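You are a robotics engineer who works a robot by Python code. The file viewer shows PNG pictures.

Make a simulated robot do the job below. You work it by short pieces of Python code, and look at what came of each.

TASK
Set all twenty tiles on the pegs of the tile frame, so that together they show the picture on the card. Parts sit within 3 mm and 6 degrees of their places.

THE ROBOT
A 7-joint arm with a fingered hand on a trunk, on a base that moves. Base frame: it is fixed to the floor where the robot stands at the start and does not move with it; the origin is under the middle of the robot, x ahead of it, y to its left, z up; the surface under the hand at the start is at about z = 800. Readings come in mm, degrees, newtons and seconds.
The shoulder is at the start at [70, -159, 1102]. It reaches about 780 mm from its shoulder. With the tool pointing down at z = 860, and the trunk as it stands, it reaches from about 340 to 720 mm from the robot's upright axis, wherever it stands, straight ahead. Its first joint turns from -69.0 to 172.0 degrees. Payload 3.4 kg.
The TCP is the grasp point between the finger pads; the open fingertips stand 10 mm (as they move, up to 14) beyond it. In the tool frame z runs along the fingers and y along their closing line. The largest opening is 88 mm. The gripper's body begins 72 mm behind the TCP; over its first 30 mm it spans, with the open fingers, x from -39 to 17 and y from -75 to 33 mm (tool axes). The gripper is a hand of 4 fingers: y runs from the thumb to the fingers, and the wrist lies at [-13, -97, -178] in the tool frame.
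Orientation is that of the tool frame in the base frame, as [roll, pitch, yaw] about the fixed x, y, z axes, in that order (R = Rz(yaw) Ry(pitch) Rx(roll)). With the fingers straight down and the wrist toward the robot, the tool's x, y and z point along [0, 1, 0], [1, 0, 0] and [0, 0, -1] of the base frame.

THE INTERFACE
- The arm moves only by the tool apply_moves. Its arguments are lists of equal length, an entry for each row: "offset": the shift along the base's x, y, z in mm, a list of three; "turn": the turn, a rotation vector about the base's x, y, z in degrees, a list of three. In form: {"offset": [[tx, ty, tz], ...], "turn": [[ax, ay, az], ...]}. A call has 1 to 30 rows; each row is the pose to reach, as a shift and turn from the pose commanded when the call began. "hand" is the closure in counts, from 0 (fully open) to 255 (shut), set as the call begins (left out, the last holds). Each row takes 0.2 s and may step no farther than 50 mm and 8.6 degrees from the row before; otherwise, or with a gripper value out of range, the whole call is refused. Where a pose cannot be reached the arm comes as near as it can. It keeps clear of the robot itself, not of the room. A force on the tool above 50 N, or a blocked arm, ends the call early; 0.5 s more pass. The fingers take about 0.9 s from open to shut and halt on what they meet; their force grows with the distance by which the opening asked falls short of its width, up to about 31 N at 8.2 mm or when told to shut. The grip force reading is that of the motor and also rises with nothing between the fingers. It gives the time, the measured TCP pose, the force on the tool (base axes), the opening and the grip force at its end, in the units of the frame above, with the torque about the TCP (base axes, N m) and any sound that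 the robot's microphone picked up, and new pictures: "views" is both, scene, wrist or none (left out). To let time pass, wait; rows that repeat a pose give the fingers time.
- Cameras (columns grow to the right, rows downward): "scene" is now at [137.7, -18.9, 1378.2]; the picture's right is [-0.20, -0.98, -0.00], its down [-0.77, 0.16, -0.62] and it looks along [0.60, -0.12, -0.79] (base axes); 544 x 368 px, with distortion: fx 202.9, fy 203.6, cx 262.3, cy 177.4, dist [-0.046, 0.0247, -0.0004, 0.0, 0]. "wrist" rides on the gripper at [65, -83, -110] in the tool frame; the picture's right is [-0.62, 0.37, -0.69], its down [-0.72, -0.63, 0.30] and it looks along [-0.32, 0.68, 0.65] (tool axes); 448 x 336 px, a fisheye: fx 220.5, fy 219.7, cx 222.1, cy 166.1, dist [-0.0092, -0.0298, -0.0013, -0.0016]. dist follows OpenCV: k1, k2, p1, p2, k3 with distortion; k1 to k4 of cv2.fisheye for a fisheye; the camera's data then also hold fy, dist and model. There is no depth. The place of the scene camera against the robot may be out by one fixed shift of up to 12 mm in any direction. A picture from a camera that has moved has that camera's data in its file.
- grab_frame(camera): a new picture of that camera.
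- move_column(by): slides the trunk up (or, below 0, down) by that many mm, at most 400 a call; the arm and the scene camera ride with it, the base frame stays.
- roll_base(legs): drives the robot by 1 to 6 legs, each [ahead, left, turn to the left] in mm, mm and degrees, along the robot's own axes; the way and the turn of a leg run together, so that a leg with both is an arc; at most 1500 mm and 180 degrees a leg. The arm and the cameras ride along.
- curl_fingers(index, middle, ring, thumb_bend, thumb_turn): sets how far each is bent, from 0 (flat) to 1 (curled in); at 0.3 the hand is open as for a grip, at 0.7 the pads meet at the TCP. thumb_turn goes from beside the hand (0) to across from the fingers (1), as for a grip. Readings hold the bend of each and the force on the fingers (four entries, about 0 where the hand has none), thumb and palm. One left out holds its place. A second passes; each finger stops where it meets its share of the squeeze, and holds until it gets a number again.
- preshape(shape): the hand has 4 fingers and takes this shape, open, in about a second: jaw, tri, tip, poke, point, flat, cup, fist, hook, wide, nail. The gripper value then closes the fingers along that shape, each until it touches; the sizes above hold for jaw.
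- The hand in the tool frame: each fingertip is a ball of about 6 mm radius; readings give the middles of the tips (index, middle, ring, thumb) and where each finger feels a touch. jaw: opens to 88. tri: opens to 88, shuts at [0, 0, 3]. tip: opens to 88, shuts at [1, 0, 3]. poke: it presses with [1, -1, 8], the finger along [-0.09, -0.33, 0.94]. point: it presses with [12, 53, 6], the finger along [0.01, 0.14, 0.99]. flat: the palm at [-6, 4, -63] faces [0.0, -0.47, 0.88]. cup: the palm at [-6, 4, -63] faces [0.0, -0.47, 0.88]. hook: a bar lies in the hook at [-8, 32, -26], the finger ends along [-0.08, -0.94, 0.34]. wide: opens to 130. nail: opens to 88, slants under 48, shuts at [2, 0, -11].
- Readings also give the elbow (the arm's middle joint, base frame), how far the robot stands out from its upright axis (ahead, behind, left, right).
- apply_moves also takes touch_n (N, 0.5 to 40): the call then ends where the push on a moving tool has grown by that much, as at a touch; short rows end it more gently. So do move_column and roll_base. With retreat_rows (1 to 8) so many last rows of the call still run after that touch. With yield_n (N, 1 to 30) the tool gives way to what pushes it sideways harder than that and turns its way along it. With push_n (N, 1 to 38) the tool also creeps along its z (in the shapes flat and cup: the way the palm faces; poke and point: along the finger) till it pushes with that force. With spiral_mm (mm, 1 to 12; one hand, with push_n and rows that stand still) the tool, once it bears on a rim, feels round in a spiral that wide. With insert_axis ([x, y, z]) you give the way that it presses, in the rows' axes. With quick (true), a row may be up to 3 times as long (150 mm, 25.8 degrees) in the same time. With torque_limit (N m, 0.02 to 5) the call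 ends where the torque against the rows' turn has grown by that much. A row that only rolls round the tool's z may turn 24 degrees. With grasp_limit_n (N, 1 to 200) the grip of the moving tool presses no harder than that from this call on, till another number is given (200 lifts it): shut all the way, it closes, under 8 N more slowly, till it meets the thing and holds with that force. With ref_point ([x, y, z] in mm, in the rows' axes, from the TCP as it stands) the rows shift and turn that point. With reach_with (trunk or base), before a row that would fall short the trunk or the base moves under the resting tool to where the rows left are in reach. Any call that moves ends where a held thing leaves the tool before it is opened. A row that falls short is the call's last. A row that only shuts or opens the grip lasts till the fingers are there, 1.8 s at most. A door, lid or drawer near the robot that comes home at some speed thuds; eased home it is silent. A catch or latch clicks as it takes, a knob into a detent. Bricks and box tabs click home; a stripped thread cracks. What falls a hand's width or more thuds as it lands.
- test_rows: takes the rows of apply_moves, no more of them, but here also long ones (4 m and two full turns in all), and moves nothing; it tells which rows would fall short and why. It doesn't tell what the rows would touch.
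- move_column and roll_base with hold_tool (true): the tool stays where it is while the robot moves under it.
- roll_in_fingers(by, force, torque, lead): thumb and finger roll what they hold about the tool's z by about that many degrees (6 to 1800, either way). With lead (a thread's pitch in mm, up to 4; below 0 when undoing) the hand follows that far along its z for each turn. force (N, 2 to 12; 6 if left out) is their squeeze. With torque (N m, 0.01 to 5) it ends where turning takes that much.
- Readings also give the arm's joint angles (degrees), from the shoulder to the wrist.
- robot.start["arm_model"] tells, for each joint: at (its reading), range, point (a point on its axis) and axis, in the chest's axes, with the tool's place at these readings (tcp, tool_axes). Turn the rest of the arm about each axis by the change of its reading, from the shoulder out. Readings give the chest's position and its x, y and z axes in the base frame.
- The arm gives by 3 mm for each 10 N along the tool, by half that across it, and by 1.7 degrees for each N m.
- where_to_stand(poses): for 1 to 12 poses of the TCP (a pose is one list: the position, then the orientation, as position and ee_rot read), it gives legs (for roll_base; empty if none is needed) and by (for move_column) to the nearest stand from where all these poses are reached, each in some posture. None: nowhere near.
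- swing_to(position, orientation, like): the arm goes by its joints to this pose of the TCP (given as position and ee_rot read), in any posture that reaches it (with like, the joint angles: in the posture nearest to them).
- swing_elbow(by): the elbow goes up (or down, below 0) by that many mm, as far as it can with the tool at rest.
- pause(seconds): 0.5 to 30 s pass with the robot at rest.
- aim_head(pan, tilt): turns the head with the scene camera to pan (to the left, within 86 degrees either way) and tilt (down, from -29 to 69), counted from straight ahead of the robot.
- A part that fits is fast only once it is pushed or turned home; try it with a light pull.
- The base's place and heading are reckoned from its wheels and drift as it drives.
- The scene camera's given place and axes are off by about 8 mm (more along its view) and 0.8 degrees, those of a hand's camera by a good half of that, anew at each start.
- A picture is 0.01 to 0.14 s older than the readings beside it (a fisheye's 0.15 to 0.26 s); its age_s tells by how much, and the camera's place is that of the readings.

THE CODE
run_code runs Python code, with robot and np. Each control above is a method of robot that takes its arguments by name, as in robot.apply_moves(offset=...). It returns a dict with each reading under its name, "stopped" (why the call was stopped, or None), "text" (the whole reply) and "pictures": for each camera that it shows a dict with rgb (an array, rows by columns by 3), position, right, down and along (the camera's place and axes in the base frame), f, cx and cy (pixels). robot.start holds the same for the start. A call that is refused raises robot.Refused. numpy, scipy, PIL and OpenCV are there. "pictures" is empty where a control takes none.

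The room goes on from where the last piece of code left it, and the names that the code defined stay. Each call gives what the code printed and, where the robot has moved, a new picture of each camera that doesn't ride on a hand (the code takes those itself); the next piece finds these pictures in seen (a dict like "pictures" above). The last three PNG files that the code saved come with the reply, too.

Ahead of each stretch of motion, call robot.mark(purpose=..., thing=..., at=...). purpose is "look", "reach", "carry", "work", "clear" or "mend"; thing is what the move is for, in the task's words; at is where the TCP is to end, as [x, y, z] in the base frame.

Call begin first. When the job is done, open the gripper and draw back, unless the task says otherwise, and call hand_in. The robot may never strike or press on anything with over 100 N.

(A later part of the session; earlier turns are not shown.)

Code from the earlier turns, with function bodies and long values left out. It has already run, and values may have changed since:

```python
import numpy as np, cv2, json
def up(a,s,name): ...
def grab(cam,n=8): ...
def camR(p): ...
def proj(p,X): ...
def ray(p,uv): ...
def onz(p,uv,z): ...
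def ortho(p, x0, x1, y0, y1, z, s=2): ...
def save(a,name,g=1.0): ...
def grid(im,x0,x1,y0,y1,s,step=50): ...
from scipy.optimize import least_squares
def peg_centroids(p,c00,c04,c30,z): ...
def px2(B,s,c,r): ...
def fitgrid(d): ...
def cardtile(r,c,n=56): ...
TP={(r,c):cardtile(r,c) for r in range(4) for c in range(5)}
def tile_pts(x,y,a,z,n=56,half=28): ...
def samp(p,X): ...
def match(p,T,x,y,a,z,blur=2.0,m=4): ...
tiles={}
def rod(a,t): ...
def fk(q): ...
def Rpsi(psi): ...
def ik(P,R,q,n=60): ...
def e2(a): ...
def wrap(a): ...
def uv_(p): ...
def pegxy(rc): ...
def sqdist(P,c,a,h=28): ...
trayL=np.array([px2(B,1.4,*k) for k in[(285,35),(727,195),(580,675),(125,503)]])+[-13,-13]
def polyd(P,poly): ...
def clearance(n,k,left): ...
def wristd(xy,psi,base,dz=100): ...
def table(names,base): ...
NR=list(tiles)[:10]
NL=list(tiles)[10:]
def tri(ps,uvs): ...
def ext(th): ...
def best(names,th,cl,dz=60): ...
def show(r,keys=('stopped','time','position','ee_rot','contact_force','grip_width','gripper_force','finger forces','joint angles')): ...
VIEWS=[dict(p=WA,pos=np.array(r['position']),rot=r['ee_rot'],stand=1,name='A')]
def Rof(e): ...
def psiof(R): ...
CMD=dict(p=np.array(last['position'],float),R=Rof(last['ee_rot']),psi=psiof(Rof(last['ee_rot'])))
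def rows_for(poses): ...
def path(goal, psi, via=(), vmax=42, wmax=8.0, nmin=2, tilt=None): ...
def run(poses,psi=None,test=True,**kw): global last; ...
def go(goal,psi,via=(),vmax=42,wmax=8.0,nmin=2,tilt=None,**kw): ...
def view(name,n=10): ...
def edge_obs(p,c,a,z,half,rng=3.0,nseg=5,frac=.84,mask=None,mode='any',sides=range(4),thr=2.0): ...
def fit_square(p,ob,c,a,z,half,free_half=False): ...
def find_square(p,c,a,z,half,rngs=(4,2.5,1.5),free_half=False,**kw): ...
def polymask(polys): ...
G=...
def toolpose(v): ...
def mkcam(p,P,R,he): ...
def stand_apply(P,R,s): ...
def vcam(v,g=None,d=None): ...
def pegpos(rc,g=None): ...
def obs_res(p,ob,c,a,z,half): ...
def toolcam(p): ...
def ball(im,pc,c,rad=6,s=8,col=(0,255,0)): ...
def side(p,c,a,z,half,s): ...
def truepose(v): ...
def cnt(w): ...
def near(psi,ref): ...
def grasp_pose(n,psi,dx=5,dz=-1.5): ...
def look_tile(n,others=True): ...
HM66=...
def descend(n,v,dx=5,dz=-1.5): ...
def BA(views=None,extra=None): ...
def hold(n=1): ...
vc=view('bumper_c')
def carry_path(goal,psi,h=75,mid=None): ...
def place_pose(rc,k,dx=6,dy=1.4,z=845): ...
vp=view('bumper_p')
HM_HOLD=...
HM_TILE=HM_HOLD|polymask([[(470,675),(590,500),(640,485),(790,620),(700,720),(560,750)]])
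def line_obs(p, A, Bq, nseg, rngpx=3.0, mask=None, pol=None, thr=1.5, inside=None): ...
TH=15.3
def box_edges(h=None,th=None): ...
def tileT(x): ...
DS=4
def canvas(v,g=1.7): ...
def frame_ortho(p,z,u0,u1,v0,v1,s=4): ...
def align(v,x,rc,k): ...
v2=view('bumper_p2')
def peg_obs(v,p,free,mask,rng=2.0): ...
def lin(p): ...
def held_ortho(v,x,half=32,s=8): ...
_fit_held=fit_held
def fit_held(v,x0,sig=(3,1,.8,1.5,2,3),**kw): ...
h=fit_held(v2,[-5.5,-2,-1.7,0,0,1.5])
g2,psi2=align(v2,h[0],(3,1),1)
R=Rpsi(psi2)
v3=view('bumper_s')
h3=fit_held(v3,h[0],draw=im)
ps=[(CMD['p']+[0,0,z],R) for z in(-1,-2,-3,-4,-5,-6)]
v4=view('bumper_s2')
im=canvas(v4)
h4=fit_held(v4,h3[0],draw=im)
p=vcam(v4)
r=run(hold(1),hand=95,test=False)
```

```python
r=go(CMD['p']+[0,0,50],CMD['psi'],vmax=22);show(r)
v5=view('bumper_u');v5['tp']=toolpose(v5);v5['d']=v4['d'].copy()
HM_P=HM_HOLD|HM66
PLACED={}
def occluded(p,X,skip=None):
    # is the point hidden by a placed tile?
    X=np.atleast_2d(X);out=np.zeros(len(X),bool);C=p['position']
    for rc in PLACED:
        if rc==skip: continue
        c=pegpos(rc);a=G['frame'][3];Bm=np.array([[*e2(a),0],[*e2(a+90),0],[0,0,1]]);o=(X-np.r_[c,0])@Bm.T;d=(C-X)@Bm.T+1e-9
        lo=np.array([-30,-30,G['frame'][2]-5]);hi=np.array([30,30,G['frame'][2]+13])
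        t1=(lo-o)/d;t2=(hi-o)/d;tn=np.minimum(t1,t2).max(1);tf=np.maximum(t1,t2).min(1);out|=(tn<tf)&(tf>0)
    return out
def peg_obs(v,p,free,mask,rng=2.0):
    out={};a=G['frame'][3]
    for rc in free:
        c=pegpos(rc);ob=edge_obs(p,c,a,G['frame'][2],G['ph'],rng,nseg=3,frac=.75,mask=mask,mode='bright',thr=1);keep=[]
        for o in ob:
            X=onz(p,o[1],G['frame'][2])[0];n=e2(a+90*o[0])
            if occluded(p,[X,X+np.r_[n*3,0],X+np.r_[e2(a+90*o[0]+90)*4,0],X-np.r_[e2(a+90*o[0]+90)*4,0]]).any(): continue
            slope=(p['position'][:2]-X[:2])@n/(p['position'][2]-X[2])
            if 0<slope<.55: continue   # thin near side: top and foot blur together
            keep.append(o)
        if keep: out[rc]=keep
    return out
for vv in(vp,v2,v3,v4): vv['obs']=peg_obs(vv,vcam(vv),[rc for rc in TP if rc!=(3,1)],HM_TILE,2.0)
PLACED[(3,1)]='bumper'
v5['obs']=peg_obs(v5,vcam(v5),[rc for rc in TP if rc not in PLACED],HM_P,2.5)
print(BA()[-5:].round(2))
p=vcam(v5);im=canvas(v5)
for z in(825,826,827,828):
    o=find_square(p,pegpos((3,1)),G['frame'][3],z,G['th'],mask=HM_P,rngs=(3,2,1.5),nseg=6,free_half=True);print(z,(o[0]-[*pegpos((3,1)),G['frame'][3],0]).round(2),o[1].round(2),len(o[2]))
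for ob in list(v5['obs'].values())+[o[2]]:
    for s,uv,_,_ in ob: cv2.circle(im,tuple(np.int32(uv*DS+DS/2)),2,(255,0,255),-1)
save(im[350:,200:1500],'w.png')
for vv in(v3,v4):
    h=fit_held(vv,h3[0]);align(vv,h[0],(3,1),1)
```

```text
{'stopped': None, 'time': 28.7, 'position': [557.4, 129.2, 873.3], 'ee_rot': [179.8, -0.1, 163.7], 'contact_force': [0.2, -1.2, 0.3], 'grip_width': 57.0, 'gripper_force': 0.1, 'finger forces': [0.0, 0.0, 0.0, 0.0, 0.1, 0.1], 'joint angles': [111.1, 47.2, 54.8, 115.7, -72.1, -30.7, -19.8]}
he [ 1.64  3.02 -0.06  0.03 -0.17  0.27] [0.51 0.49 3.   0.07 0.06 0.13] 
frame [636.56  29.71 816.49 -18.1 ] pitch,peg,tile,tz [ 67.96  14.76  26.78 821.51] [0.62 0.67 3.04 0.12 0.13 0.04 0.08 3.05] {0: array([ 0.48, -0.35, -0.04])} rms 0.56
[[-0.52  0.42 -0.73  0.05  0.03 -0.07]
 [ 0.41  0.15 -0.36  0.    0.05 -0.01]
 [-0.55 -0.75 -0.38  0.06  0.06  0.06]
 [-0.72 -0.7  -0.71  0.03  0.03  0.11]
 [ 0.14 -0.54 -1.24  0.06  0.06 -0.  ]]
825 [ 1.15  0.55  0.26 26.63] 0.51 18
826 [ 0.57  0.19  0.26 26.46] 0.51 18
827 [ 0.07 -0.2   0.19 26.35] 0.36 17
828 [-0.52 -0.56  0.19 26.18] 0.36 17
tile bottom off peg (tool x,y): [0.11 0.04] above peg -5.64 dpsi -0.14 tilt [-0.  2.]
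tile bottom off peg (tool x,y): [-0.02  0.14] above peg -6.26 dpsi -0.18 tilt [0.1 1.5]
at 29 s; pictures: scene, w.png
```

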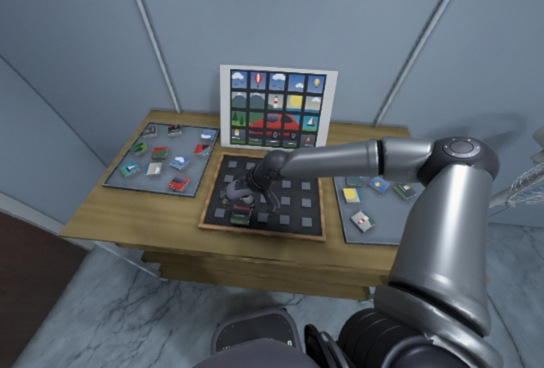

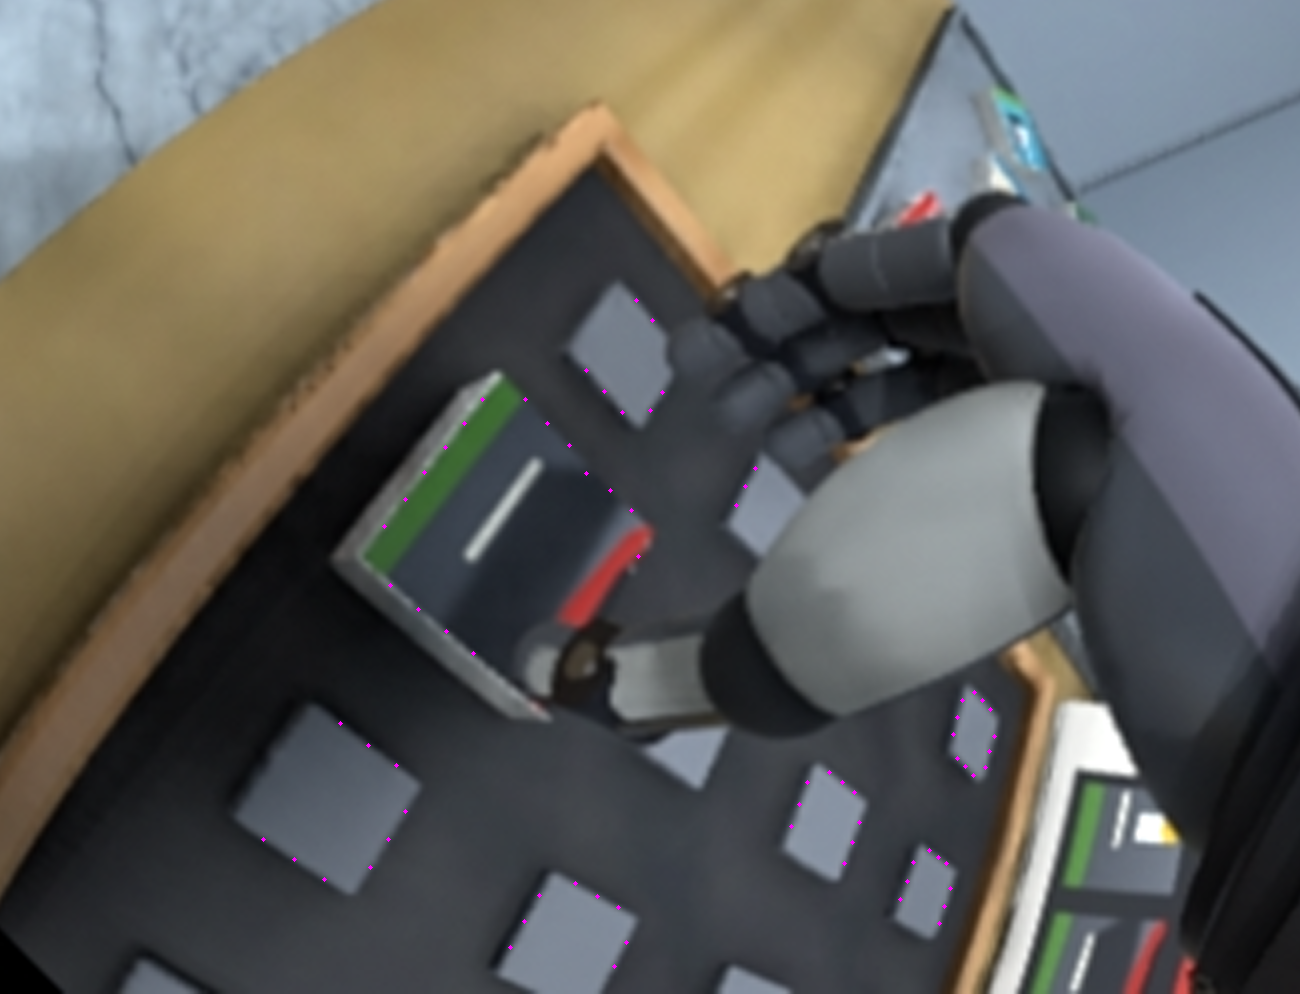

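```python
RIM=dict(u=144.3,v=178.3,z=1.5);ZP=dict(z=9.7)
def fpt(u,v,z):
    f=G['frame'];return np.r_[f[:2]+u*e2(f[3])+v*e2(f[3]+90),f[2]+z]
def rim_obs(p,mask,rng=3):
    out=[];u,v,z=RIM['u'],RIM['v'],RIM['z']
    for s,(a,b) in enumerate([((u,v-6),(u,-v+6)),((u-6,v),(-u+6,v)),((-u,v-6),(-u,-v+6)),((u-6,-v),(-u+6,-v))]):
        A=fpt(*a,z);Bq=fpt(*b,z);n=np.r_[e2(G['frame'][3]+90*s),0]
        for t,uv,nn,gm in line_obs(p,A,Bq,18,rng,mask,pol=1,thr=3,inside=n):
            X=A+(Bq-A)*t;slope=(X-p['position'])@n/(p['position'][2]-X[2])
            if 0<slope<.6: continue
            tt=(Bq-A)/np.linalg.norm(Bq-A)*9
            if occluded(p,[X,X-3*n+tt,X-3*n-tt]).any(): continue
            out.append((s,X,uv,nn,slope))
    return out
rows=[]
for vv in VIEWS:
    if 'd' not in vv or not any(isinstance(k,tuple) for k in vv.get('obs',{})): continue
    p=vcam(vv);ro=rim_obs(p,HM_TILE|HM66)
    for s,X,uv,nn,sl in ro:
        n=np.r_[e2(G['frame'][3]+90*s),0];Q=onz(p,uv,X[2])[0];w=abs((proj(p,X+n)-proj(p,X))@nn);rows.append((s%2,sl,(Q-X)@n,w,s))
    a=np.array(rows[-len(ro):]);print(vv['name'],[(s,int((a[:,4]==s).sum()),np.median(a[a[:,4]==s,1]).round(2),np.median(a[a[:,4]==s,2]).round(2)) for s in range(4) if (a[:,4]==s).any()])
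a=np.array(rows);A=np.c_[1-a[:,0],a[:,0],a[:,1]]
o=least_squares(lambda x:(A@x-a[:,2])*a[:,3],np.zeros(3),loss='soft_l1',f_scale=.3);print(o.x,np.sqrt(np.mean(o.fun**2)))
RIM['u']+=o.x[0];RIM['v']+=o.x[1];RIM['z']+=o.x[2];print(RIM)
# right tray rim, top-down at rim height
Bt=(420,780,-400,-150)
save(np.hstack([grid(ortho(vcam(vv),*Bt,z,2.6)*1.5,*Bt,2.6,20) for vv,z in((VIEWS[4],815),(VIEWS[1],815),(VIEWS[0],815))]),'a.png')
```

```text
0 [(0, 17, np.float64(0.7), np.float64(1.42)), (1, 17, np.float64(0.7), np.float64(0.73)), (2, 16, np.float64(-0.01), np.float64(1.2))]
A [(0, 17, np.float64(0.7), np.float64(1.42)), (1, 17, np.float64(0.7), np.float64(0.73)), (2, 16, np.float64(-0.01), np.float64(1.2))]
bumper_h [(0, 5, np.float64(2.23), np.float64(-0.95)), (3, 18, np.float64(-1.17), np.float64(-0.72))]
bumper_p [(0, 6, np.float64(2.35), np.float64(2.58)), (1, 2, np.float64(1.4), np.float64(0.49)), (2, 11, np.float64(-0.23), np.float64(0.72))]
bumper_p2 [(0, 4, np.float64(2.49), np.float64(0.94)), (1, 2, np.float64(1.49), np.float64(0.6)), (2, 11, np.float64(-0.22), np.float64(0.85))]
bumper_s [(0, 4, np.float64(2.71), np.float64(1.63)), (1, 2, np.float64(1.64), np.float64(0.05)), (2, 11, np.float64(-0.22), np.float64(0.94))]
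bumper_s2 [(0, 4, np.float64(2.72), np.float64(0.83)), (1, 2, np.float64(1.65), np.float64(0.26)), (2, 11, np.float64(-0.22), np.float64(0.84))]
bumper_u [(0, 6, np.float64(1.92), np.float64(1.1)), (1, 3, np.float64(1.17), np.float64(0.84)), (2, 11, np.float64(-0.16), np.float64(0.69))]
[ 0.80637087 -0.03752116  0.42124577] 0.4305209652995531
{'u': np.float64(145.1063708739866), 'v': np.float64(178.26247883994918), 'z': np.float64(1.921245773494697)}
at 29 s; pictures: a.png
```

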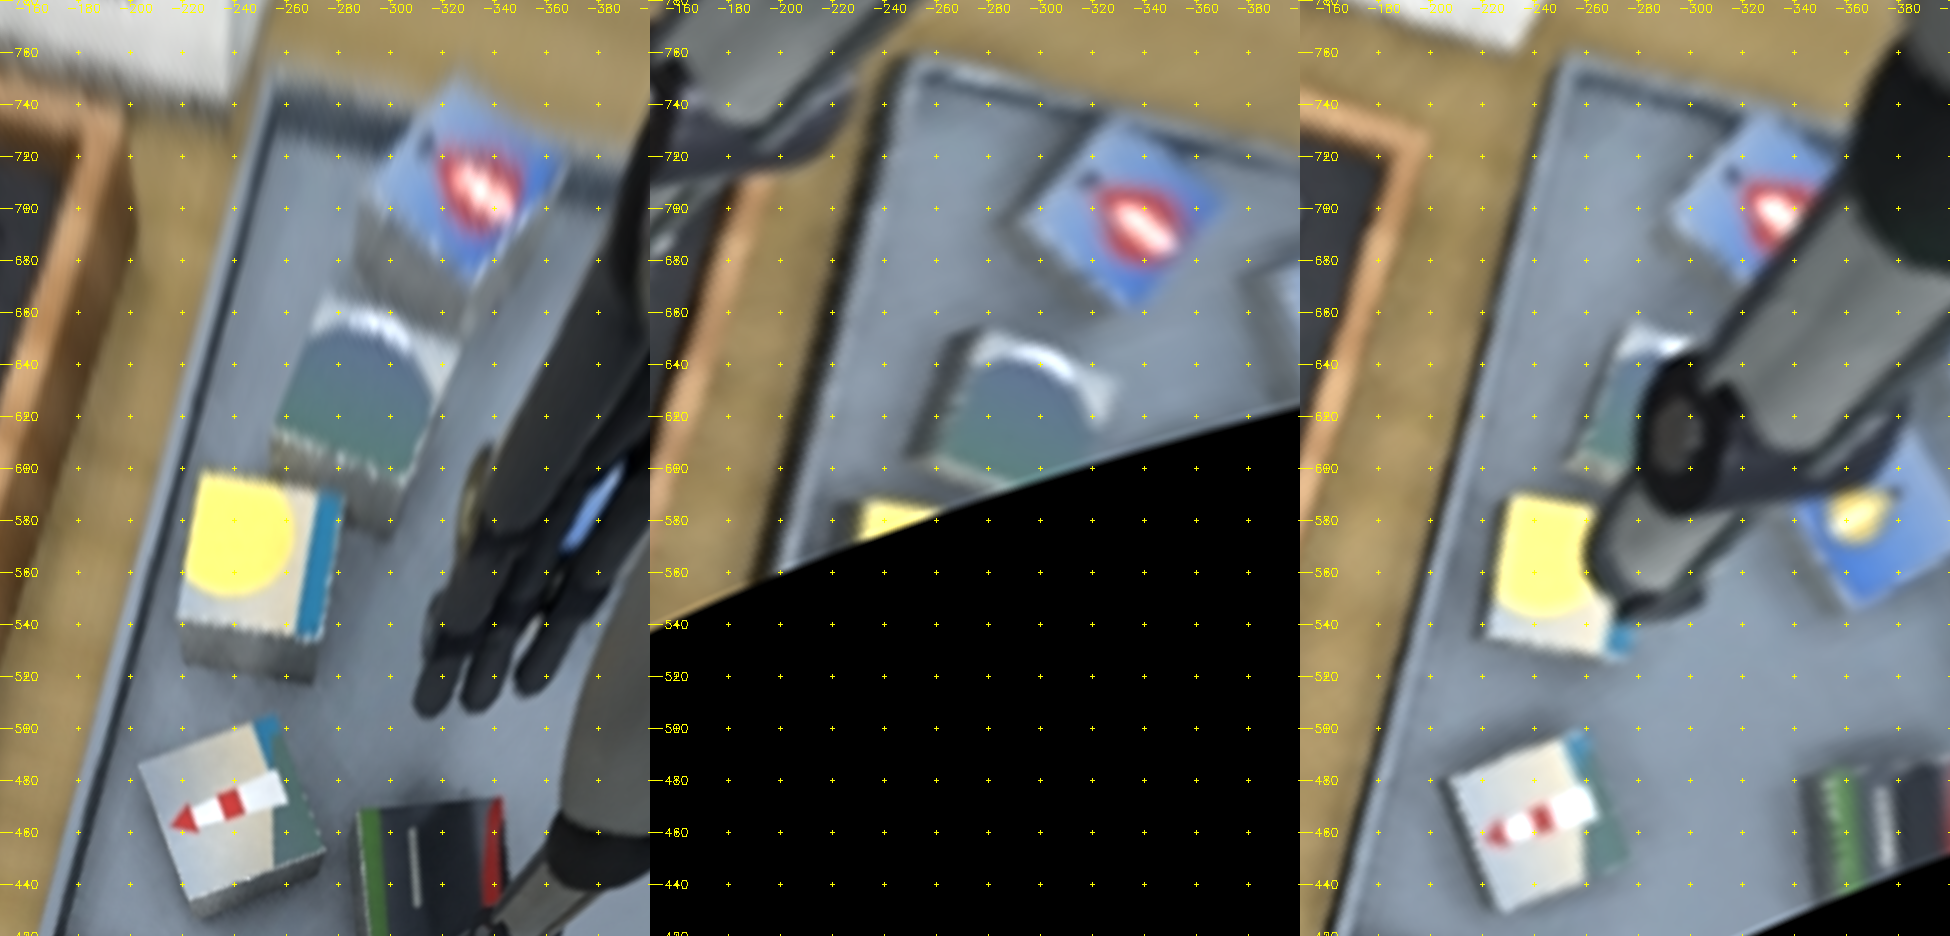

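```python
RIM=dict(u=144.9,v=178.9,z=1.9)
trayR=np.array([[748,-255],[670,-568],[335,-487],[412,-172.]])
from math import comb
def flow(goal,psi,lift=22,h=55,mid=None,vmax=40,wmax=8.2,drop=18):
    a=CMD['p'];goal=np.array(goal,float);out=[]
    if lift: out=[(a+[0,0,lift*f],CMD['R']) for f in(.35,1)]
    a=a+[0,0,lift];b=goal+[0,0,drop];zt=max(a[2],b[2])+h
    C=np.array([a,np.r_[a[:2],zt]]+([np.r_[mid,zt]] if mid is not None else [])+[np.r_[b[:2],zt],b]);m=len(C)-1
    t=np.linspace(0,1,400);P=sum(comb(m,i)*(t**i*(1-t)**(m-i))[:,None]*C[i] for i in range(m+1))
    w=t*t*(3-2*t)*.6+.4*t;dps=psi-CMD['psi']
    cost=np.r_[0,np.cumsum(np.maximum(np.linalg.norm(np.diff(P,axis=0),axis=1)/vmax,np.abs(np.diff(w)*dps)/wmax)+1e-9)]
    L=cost[-1];n=int(np.ceil(L+.8));wt=np.ones(n);wt[0]=.65;wt[-1]=.55;s=np.cumsum(wt)/wt.sum()*L
    for si in s: out.append((np.array([np.interp(si,cost,P[:,j]) for j in range(3)]),Rpsi(CMD['psi']+dps*np.interp(si,cost,w))))
    if drop: out+=[(goal+[0,0,drop*.3],Rpsi(psi)),(goal,Rpsi(psi))]
    return out
def snap(name,d=None):
    v=view(name);v['tp']=toolpose(v)
    if d is not None: v['d']=np.array(d).copy()
    return v
def dots(im,ob,col=(255,0,255)):
    for uv in ob: cv2.circle(im,tuple(np.int32(np.array(uv)*DS+DS/2)),3,col,-1)
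def texcheck(p,x,z,rc,mask):
    X=tile_pts(*x,z,n=56,half=G['th']);I=samp(p,X);uv=proj(p,X);ok=~mask[np.clip(uv[...,1].round().astype(int),0,335),np.clip(uv[...,0].round().astype(int),0,447)]
    ok[:3]=ok[-3:]=False;ok[:,:3]=ok[:,-3:]=False
    I=cv2.GaussianBlur(I,(0,0),1.2);sc={}
    for k in TP:
        for q in range(4):
            T=np.rot90(TP[k],q);a=I[ok];b=T[ok];a=a-a.mean(0)*.7;b=b-b.mean(0)*.7;sc[k,q]=(a*b).sum()/np.sqrt((a*a).sum()*(b*b).sum())
    o=sorted(sc,key=sc.get,reverse=True);return [(k,round(float(sc[k]),3)) for k in o[:2]],sc[rc,0]
def grasp_clear(n,psi,dx=6,w=62,x=None):
    t=tiles[n]['fine'] if x is None else x;y=e2(psi);xx=e2(psi+90);r_=w/2+6
    P=np.array([t[:2]+y*r_+xx*(s+dx) for s in(5,-9,-23)]+[t[:2]-y*r_+xx*dx])
    d=min([(round(float(sqdist(P,tiles[m]['fine'][:2],tiles[m]['fine'][2],27).min()-6),1),m) for m in NR+NL if m!=n and m not in PLACED.values()])
    return d,(polyd(P,trayR if t[1]<0 else trayL)-6).round(1)
for n in NR+NL:
    if 'fine' not in tiles[n]: tiles[n]['fine']=np.r_[tiles[n]['xy'],tiles[n]['a']]
tiles['mountB']['fine']=np.array([428,-473,-108.]);tiles['mountA']['fine']=np.array([616,-288,-21.])
def gpose(n,psi,dx=6,dz=-1.0,x=None):
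    t=tiles[n]['fine'] if x is None else x;psi=psi+((t[2]-psi+45)%90-45)
    return np.r_[t[:2]+dx*e2(psi+90)+1.0*e2(psi),G['tz']+dz],psi
JOB={}
def approach(n,k,psi,label,dx=6,dz=-1.0,w=63,lift=22,mid=None,h=55):
    tg,psi=gpose(n,psi,dx,dz);assert abs(wrap(psi-tiles[n]['fine'][2]-90*k))<1
    JOB.clear();JOB.update(n=n,k=k,label=label,dx=dx,dz=dz,w=w,rc=tiles[n]['rc'])
    print('clearance',grasp_clear(n,psi,dx,w))
    robot.mark(purpose='reach',thing=label,at=tg.tolist())
    r=run(flow(tg+[0,0,33],psi,lift=lift,mid=mid,h=h),psi);show(r,('stopped','time','position','contact_force','elbow','joint angles'))
    return sight()
def sight(x=None):
    n=JOB['n'];v=snap(n+'_h');p=vcam(v);x=tiles[n]['fine'] if x is None else x;im=canvas(v,1.5)
    o=find_square(p,x[:2],x[2],G['tz'],G['th'],mask=HM_P,rngs=(5,3,2,1.5),nseg=6)
    if o is None: save(im[:1150,100:1400],'w.png');print('NOT FOUND');return False
    tc,own=texcheck(p,o[0][:3],G['tz'],JOB['rc'],HM_P)
    nb=np.bincount([k[0] for k in o[2]],minlength=4)
    print(n,'was',x.round(1),'now',o[0][:3].round(1),'rms',o[1].round(2),nb,'card match',tc)
    dots(im,[k[1] for k in o[2]]);save(im[:1150,100:1400],'w.png')
    JOB.update(vh=v,x=o[0][:3]);return bool(o[1]<.6 and (nb>0).sum()>=3 and np.abs(o[0][:2]-x[:2]).max()<8 and tc[0][0]==(JOB['rc'],0))
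ok=approach('yballoon',-1,31,'tile with the yellow balloon',lift=0,h=35,mid=[600,-120]);print(ok)
```

```text
clearance ((16.7, 'mountA'), array([108.1, 101. ,  91.1, 146.8]))
{'stopped': None, 'time': 32.4, 'position': [576.6, -361.5, 853.3], 'contact_force': [0.3, 0.4, 0.1], 'elbow': [256.8, -278.6, 1113.2], 'joint angles': [115.4, 82.4, 43.9, 61.6, -40.3, -56.0, -71.4]}
yballoon was [ 580.4 -366.5  121. ] now [ 578.3 -367.3  121. ] rms 0.37 [6 2 1 6] card match [(((0, 4), 0), 0.786), (((0, 0), 0), 0.717)]
True
at 32 s; pictures: scene, w.png
```

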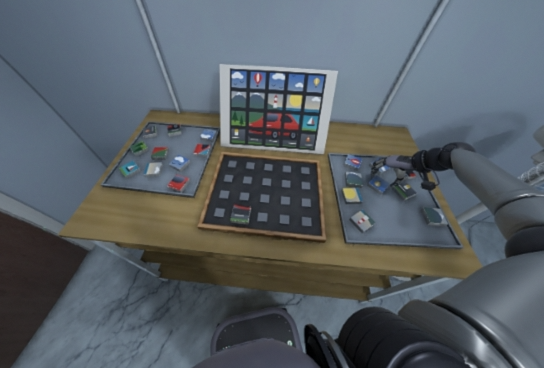

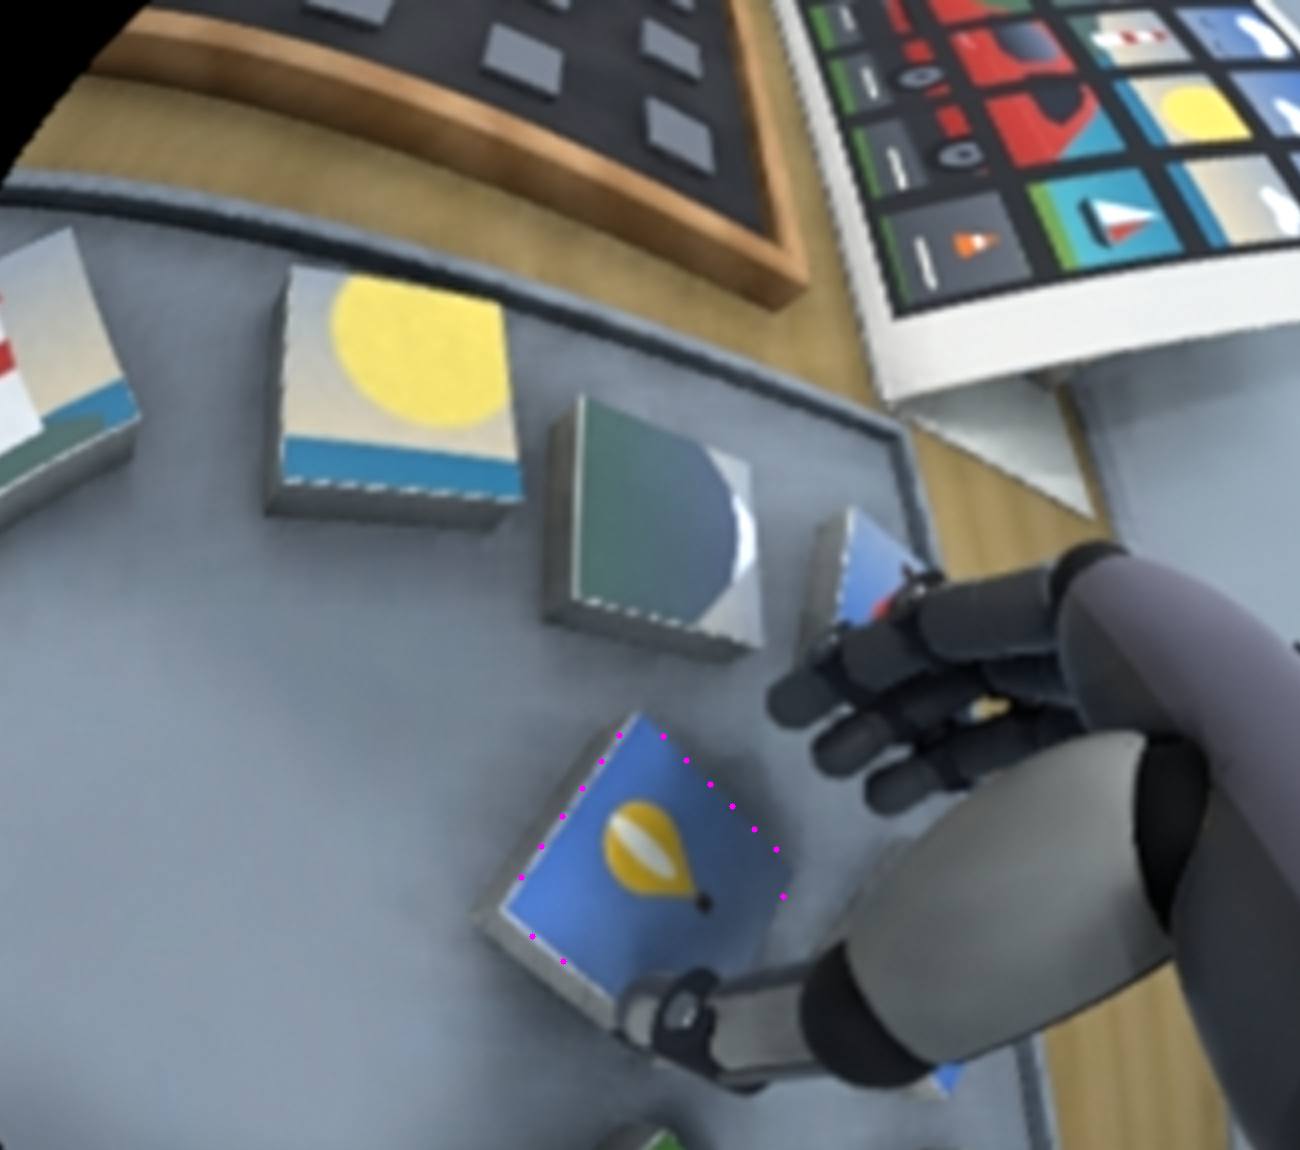

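```python
def cnt(w): return int(round(np.interp(w,[56.6,66.9,73.1,87.4],[95,65,45,0])))
def grasp(force=15):
    n=JOB['n'];v=JOB['vh'];P,R=truepose(v);tg,psi=gpose(n,CMD['psi'],JOB['dx'],JOB['dz'],JOB['x'])
    g=CMD['p']+tg-P;ps=CMD['psi']+wrap(psi-psiof(R));a=CMD['p'].copy();p0=CMD['psi']
    rows=[]
    for f in np.linspace(0,1,8)[1:]:
        e=min(1,f/.4);rows.append((np.r_[a[:2]+(g-a)[:2]*e,a[2]+(g-a)[2]*f],Rpsi(p0+(ps-p0)*e)))
    r=run(rows,ps,touch_n=4,hand=cnt(JOB['w']))
    if r['stopped']: print('STOPPED',r['text']);return False
    vg=snap(n+'_g');JOB['vg']=vg
    x0=np.array([-JOB['dx'],-1,JOB['dz'],0,0,0.]);im=canvas(vg)
    pc=toolcam(vg['p']);tc,own=texcheck_tool(vg,x0);print('before closing: card match',tc)
    if own<.45: save(im[350:,200:1500],'w.png');print('TILE NOT THERE?');return False
    return close(force)
def texcheck_tool(v,x):
    # look at the tile between the fingers as if the tool stood upright at the origin
    pw=mkcam(v['p'],np.zeros(3),Rpsi(0),G['he']);c=Rpsi(0)@x[:3]
    return texcheck(pw,[c[0],c[1],-90*JOB['k']-x[5]],c[2],JOB['rc'],HM_HOLD)
def close(force=15):
    r=run(hold(1),hand=255,grasp_limit_n=force,test=False)
    print('grip',r['grip_width'],r['finger forces'],r.get('touch'),r['contact_force'])
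    vc=snap(JOB['n']+'_c');im=canvas(vc);h=fit_held(vc,[-JOB['dx'],-2,JOB['dz'],0,0,1],sig=(3,1,1.5,.7,.7,3),draw=im);print('held',h[0].round(2),h[2],h[3].round(2))
    JOB['held']=h[0];save(im[550:1150,550:1250],'g.png');return 45<r['grip_width']<53 and h[3]<.6
def locate(v,mask,rngs=(5,2.5,2),sig=(2,2,2,.25,.25,.3),draw=None,skip=None):
    d=np.array(v.get('d',np.zeros(6)),float);zt=G['frame'][2]+ZP['z'];a=G['frame'][3];pl=list(PLACED)
    for rg in rngs:
        p=vcam(v,d=d);O=[]
        v['obs']=peg_obs(v,p,[rc for rc in TP if rc not in PLACED and rc!=skip],mask,rg)
        for rc,ob in v['obs'].items():
            for s,uv,gm,pxmm in ob: O.append((uv,a+90*s,*pegpos(rc),G['ph'],G['frame'][2],pxmm/np.hypot(.3,.15*pxmm),-1))
        for s,X,uv,nn,sl in rim_obs(p,mask,rg+1):
            n=np.r_[e2(a+90*s),0];w=abs((proj(p,X+n)-proj(p,X))@nn);O.append((uv,a+90*s,*X[:2],0,X[2],w/np.hypot(.6,.8*w),-2))
        for i,rc in enumerate(pl):
            for s,uv,gm,pxmm in edge_obs(lin(p),pegpos(rc)+POFF.get(rc,0),a,zt,G['th'],min(rg,2.5),nseg=4,mask=mask,thr=2.5): O.append((uv,a+90*s,*pegpos(rc),G['th'],zt,pxmm/np.hypot(.5,.35*pxmm),i))
        UV=np.array([o[0] for o in O]);A=np.array([o[1:] for o in O]);rc_=ray(v['p'],UV)@camR(v['p']).T;idx=A[:,6].astype(int)
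        N=np.stack([np.cos(np.radians(A[:,0])),np.sin(np.radians(A[:,0]))],-1)
        pri=np.array([POFF.get(rc,np.zeros(2)) for rc in pl]).reshape(-1,2)
        def err(x):
            p=vcam(v,d=x[:6]);rr=rc_@camR(p);P=p['position']+rr*((A[:,4]-p['position'][2])/rr[:,2])[:,None]
            off=np.vstack([x[6:].reshape(-1,2),np.zeros((2,2))])[idx]
            return (((P[:,:2]-A[:,1:3]-off)*N).sum(1)-A[:,3])*A[:,5]
        def res(x):
            e=err(x);return np.r_[np.sign(e)*np.sqrt(np.log1p(e*e/2)*2),x[:6]/sig,(x[6:]-pri.ravel())/.7]
        o=least_squares(res,np.r_[d,pri.ravel()]);d=o.x[:6]
    v['d']=d;e=err(o.x);sd=np.sqrt(np.diag(np.linalg.inv(o.jac.T@o.jac)))[:6]
    v['poff']={rc:(o.x[6+2*i:8+2*i],int((idx==i).sum())) for i,rc in enumerate(pl) if (idx==i).sum()>=6}
    print('locate d',d.round(2),'sd',sd[:3].round(2),'peg/rim/tile',[(int(m.sum()),round(float(np.median(np.abs(e[m]))),2)) for m in(idx==-1,idx==-2,idx>=0) if m.any()])
    if draw is not None: dots(draw,UV[np.abs(e)<2.5]);dots(draw,UV[np.abs(e)>=2.5],(255,0,0))
    return d,sd
POFF={}
def carry(mid=None,h=45):
    k=JOB['k'];x=JOB['held'];psi=G['frame'][3]+90*k+x[5];psi=JOB.get('ppsi',psi)
    g=np.r_[pegpos(JOB['rc'])-x[0]*e2(psi+90)-x[1]*e2(psi),G['frame'][2]+TH+x[2]+13]
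    robot.mark(purpose='carry',thing=JOB['label'],at=(g-[0,0,19]).tolist())
    r=run(flow(g,psi,mid=mid,h=h,drop=14),psi);show(r,('stopped','time','position','contact_force','grip_width','finger forces','elbow','joint angles'))
    if r['stopped']: return False
    return measure()
def measure(d=None):
    v=snap(JOB['n']+'_p',d);im=canvas(v);dd,sd=locate(v,HM_TILE,draw=im,skip=JOB['rc'],rngs=(5,2.5,2) if d is None else (3,2))
    x0=JOB['held'].copy();x0[3:5]=0;h=fit_held(v,x0,sig=(2,1,.7,1.2,1.8,2),draw=im);print('held',h[0].round(2),h[2],h[3].round(2))
    JOB['g'],JOB['gpsi']=align(v,h[0],JOB['rc'],JOB['k']);JOB['gpsi']=near(JOB['gpsi'],CMD['psi']);JOB.update(vp=v,h=h[0])
    P,R=truepose(v);JOB['above']=(P+R@h[0][:3]+R@tileT(h[0])@[0,0,TH])[2]-G['frame'][2]
    save(im[:,100:1600],'w.png');return bool(sd[:3].max()<.8 and h[3]<.6 and np.abs(JOB['g']-CMD['p'])[:2].max()<8)
ok=grasp()
if ok: ok=carry()
print(ok)
```

```text
before closing: card match [(((1, 0), 0), 0.715), (((0, 4), 0), 0.701)]
grip 48.8 [6.9, 3.9, 2.4, 0.0, 13.3, 0.0] [[4.8, 25.5, 3.7], [-9.6, 24.9, 3.1], [-23.4, 25.5, 0.0], [1.1, -29.5, 3.3]] [0.0, -0.7, -1.2]
held [-7.49 -2.39 -0.15  0.08  0.62  1.05] {'top+x': (7, -0.06), 'top-y': (1, -0.08), 'bot+x': (6, 0.62), 'bot-y': (2, 0.19), 'vert+y': (1, 2.62)} 0.84
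False
at 35 s; pictures: scene, g.png
```

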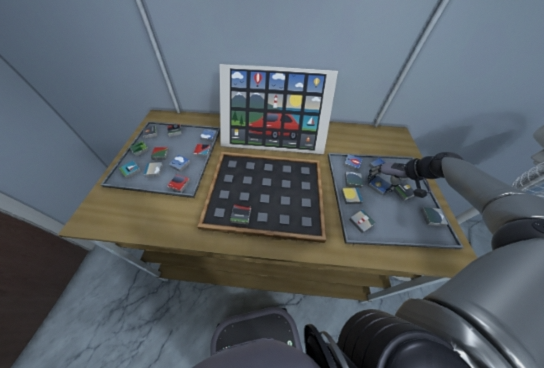

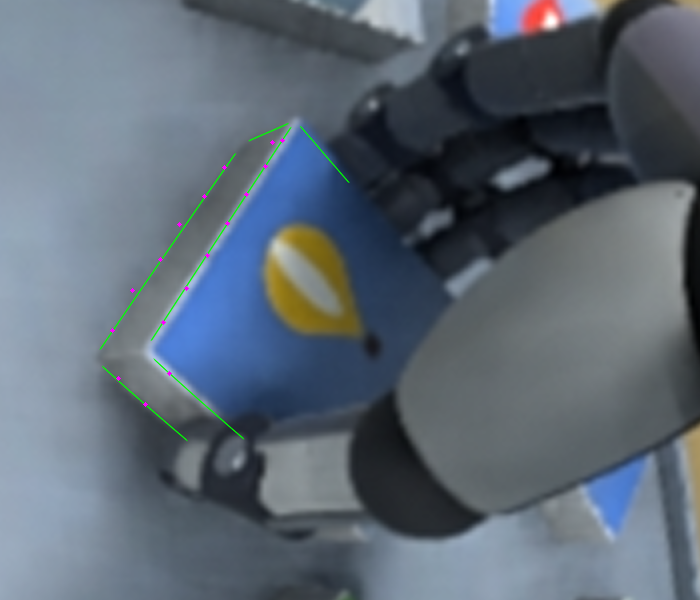

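```python
HM_FIT=polymask([[(1344,540),(1344,1008),(1020,1008),(1020,880),(945,728),(770,820),(690,818),(625,822),(570,790),(535,768),(535,738),(590,720),(690,708),(712,680),(755,628),(850,560),(900,398)]])
def box_edges(h=None,th=None):
    h=h or G['th'];th=th or TH
    E=[('top+x',[h,-h+2,0],[h,h-2,0],7),('top-y',[h-2,-h,0],[h-18,-h,0],3),('top+y',[h-2,h,0],[-h+6,h,0],7),
       ('bot+x',[h,-h+2,th],[h,h-3,th],6),('bot-y',[h-2,-h,th],[h-22,-h,th],3),('vert+y',[h,h,4],[h,h,th-2],1)]
    return [(n,np.array(a,float),np.array(b,float),k) for n,a,b,k in E]
def fit_held(v,x0,sig=(3,1,.8,1.5,2,3),rngs=(3.5,2.2,1.6),draw=None):
    pc=lin(toolcam(v['p']));x=np.array(x0,float);x0=x.copy()
    for rg in rngs:
        O=[];R=tileT(x)
        for n,a,b,k in box_edges():
            for t,uv,nn,gm in line_obs(pc,x[:3]+R@a,x[:3]+R@b,k,rg,HM_FIT,thr=1.2): O.append((n,a+(b-a)*t,uv,nn,min(1,gm/8)**.5*(.8 if n[:3]=='top' else .8)))
        X=np.array([o[1] for o in O]);UV=np.array([o[2] for o in O]);N=np.array([o[3] for o in O]);w=np.array([o[4] for o in O])
        def px(x): return ((proj(pc,x[:3]+X@tileT(x).T)-UV)*N).sum(1)
        def res(x):
            e=px(x)*w/.35;return np.r_[np.sign(e)*np.sqrt(np.log1p(e*e/2)*2),(x-x0)/sig]
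        o=least_squares(res,x);x=o.x
    e=px(x);nm=np.array([o_[0] for o_ in O])
    info={n:(int((nm==n).sum()),round(float(np.median(e[nm==n])),2)) for n in dict.fromkeys(nm.tolist())}
    if draw is not None:
        R=tileT(x)
        for n,a,b,k in box_edges():
            q=proj(pc,x[:3]+np.linspace(a,b,8)@R.T);cv2.polylines(draw,[np.int32((q*DS+DS/2-.5)*8)],False,(0,255,0),1,cv2.LINE_AA,3)
        for uv in UV: cv2.circle(draw,tuple(np.int32(uv*DS+DS/2)),2,(255,0,255),-1)
    return x,np.sqrt(np.diag(np.linalg.inv(o.jac.T@o.jac))),info,np.median(np.abs(e))*1.5
for vv in(vc,v2,v4,VIEWS[-1]):
    h=fit_held(vv,[-6,-2,-1,0,0,1],sig=(3,1,1.5,1.2,1.8,3));print(vv['name'],h[0].round(2),h[2],h[3].round(2))
JOB['held']=h[0]
print(carry())
```

```text
bumper_c [-4.11 -1.95 -1.98 -0.43  0.36  1.96] {'top+x': (7, 0.01), 'top-y': (3, -0.06), 'top+y': (5, 0.1), 'bot+x': (6, 0.07), 'bot-y': (2, -0.18), 'vert+y': (1, 0.53)} 0.12
bumper_p2 [-4.8  -2.6  -2.54 -0.07  1.7   1.93] {'top+x': (7, -0.11), 'top-y': (2, 0.13), 'top+y': (6, 0.33), 'bot+x': (6, 0.07), 'bot-y': (2, -0.36), 'vert+y': (1, 0.17)} 0.18
bumper_s2 [-5.   -1.85 -1.7  -0.28  1.03  1.43] {'top+x': (7, -0.04), 'top-y': (2, 0.02), 'top+y': (6, 0.12), 'bot+x': (6, 0.07), 'bot-y': (2, -0.08), 'vert+y': (1, 0.07)} 0.14
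yballoon_c [-7.19 -2.49 -0.77 -0.47  0.78  0.67] {'top+x': (7, -0.04), 'top-y': (2, -0.04), 'top+y': (7, -0.06), 'bot+x': (6, 0.09), 'bot-y': (2, 0.04), 'vert+y': (1, 2.84)} 0.16
{'stopped': None, 'time': 40.3, 'position': [697.4, -136.1, 843.5], 'contact_force': [-0.1, -0.5, -0.1], 'grip_width': 47.7, 'finger forces': [8.1, 4.3, 1.6, 0.0, 14.0, 0.0], 'elbow': [448.5, -123.8, 1117.3], 'joint angles': [96.0, 30.2, 58.7, 59.0, -97.0, -94.6, 134.8]}
locate d [-0.39 -1.1   1.35 -0.11 -0.13 -0.07] sd [0.31 0.17 0.53] peg/rim/tile [(33, 0.39), (17, 0.75)]
held [-7.95 -2.49 -0.93 -0.2   1.19 -0.47] {'top+x': (7, -0.02), 'top-y': (2, -0.04), 'top+y': (7, 0.06), 'bot+x': (6, 0.09), 'bot-y': (2, 0.03), 'vert+y': (1, 0.32)} 0.13
tile bottom off peg (tool x,y): [-1.08  1.7 ] above peg 13.74 dpsi -1.29 tilt [-0.1  1.1]
True
at 40 s; pictures: scene, w.png
```

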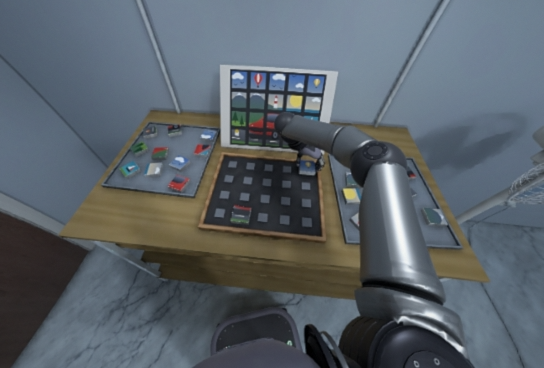

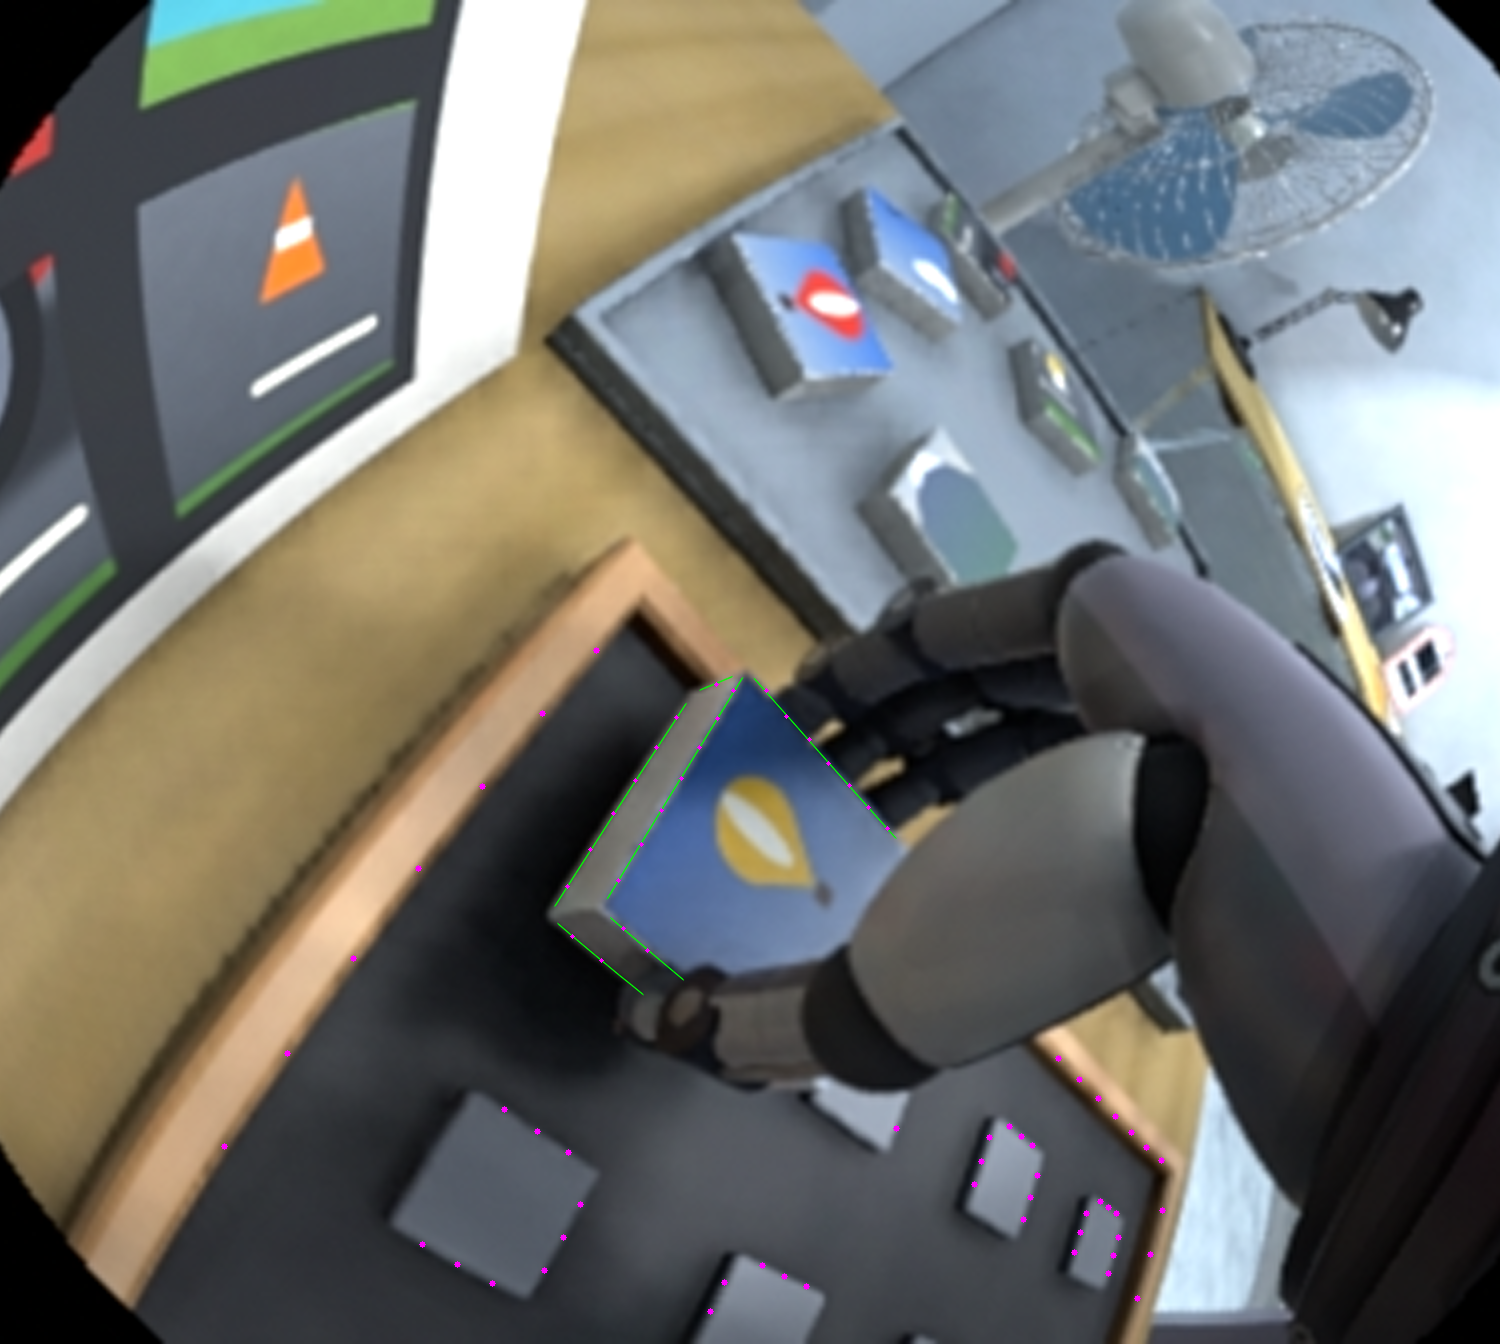

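```python
def lower():
    g=JOB['g'];a=CMD['p'].copy();ps=JOB['gpsi'];p0=CMD['psi'];e=g+[0,0,3.5]
    rows=[(np.r_[a[:2]+(e-a)[:2]*f,a[2]+(e-a)[2]*z],Rpsi(p0+(ps-p0)*f)) for f,z in((.8,.2),(1,.6),(1,1))]
    r=run(rows,ps,touch_n=4,test=False)
    if r['stopped']: print('STOPPED',r['text']);return False
    JOB['held']=JOB['h'];return measure(JOB['vp']['d'])
def seat(depth=11):
    g=JOB['g'];ps=JOB['gpsi'];R=Rpsi(ps);z0=CMD['p'][2]-g[2]
    zs=np.arange(z0-1.5,-depth,-2.0)
    r=run([(g+[0,0,z],R) for z in zs],ps,touch_n=4,test=False);print('seat',r['stopped'] and r['stopped'][:17],r['contact_force'],r['position'],'aim',g.round(1),r.get('sound'))
    if r['stopped']: CMD['R']=R
    JOB['held']=JOB['h'];ok=measure(JOB['vp']['d']);JOB['seated']=JOB['above'];return ok and JOB['above']<-4.0
def release(c=95):
    robot.mark(purpose='clear',thing=JOB['label'],at=(CMD['p']+[0,0,22]).tolist())
    r=run(hold(1),hand=c,test=False);print('release',r['grip_width'],r['finger forces'],r['contact_force'],r['fingertips'])
    PLACED[JOB['rc']]=JOB['n'];return max(r['finger forces'])<.8
ok=lower()
if ok: ok=seat()
if ok: ok=release()
print(ok)
```

```text
locate d [ 0.   -1.37  0.49 -0.1  -0.11 -0.04] sd [0.32 0.14 0.5 ] peg/rim/tile [(33, 0.35), (17, 0.45)]
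held [-7.64 -2.62 -0.82 -0.73  0.17  1.12] {'top+x': (7, -0.01), 'top-y': (2, -0.09), 'top+y': (7, -0.04), 'bot+x': (6, -0.03), 'bot-y': (2, 0.12), 'vert+y': (1, -0.05)} 0.16
tile bottom off peg (tool x,y): [ 0.01 -0.09] above peg 3.12 dpsi 1.85 tilt [-0.6 -0. ]
seat stopped in row 7: [-2.2, -0.2, 1.0] [698.6, -135.0, 824.2] aim [ 698.9 -134.4  830.7] None
locate d [-0.64 -1.21  0.92 -0.06 -0.1   0.  ] sd [0.35 0.12 0.47] peg/rim/tile [(32, 0.29), (18, 0.81)]
held [-8.18 -2.41 -1.03 -0.54 -0.3   0.48] {'top+x': (7, 0.12), 'top-y': (2, -0.1), 'top+y': (6, 0.02), 'bot+x': (6, -0.08), 'bot-y': (1, 0.49), 'vert+y': (1, 1.34)} 0.18
tile bottom off peg (tool x,y): [-0.51  0.66] above peg -5.87 dpsi -0.58 tilt [-0.4 -0.6]
release 56.1 [0.0, 0.0, 0.1, 0.0, 0.0, 0.0] [0.2, -0.1, 0.2] [[4.7, 32.3, 2.9], [-10.0, 31.8, 3.0], [-23.4, 32.4, 1.5], [-1.0, -35.4, 2.8]]
True
at 44 s; pictures: scene, w.png
```

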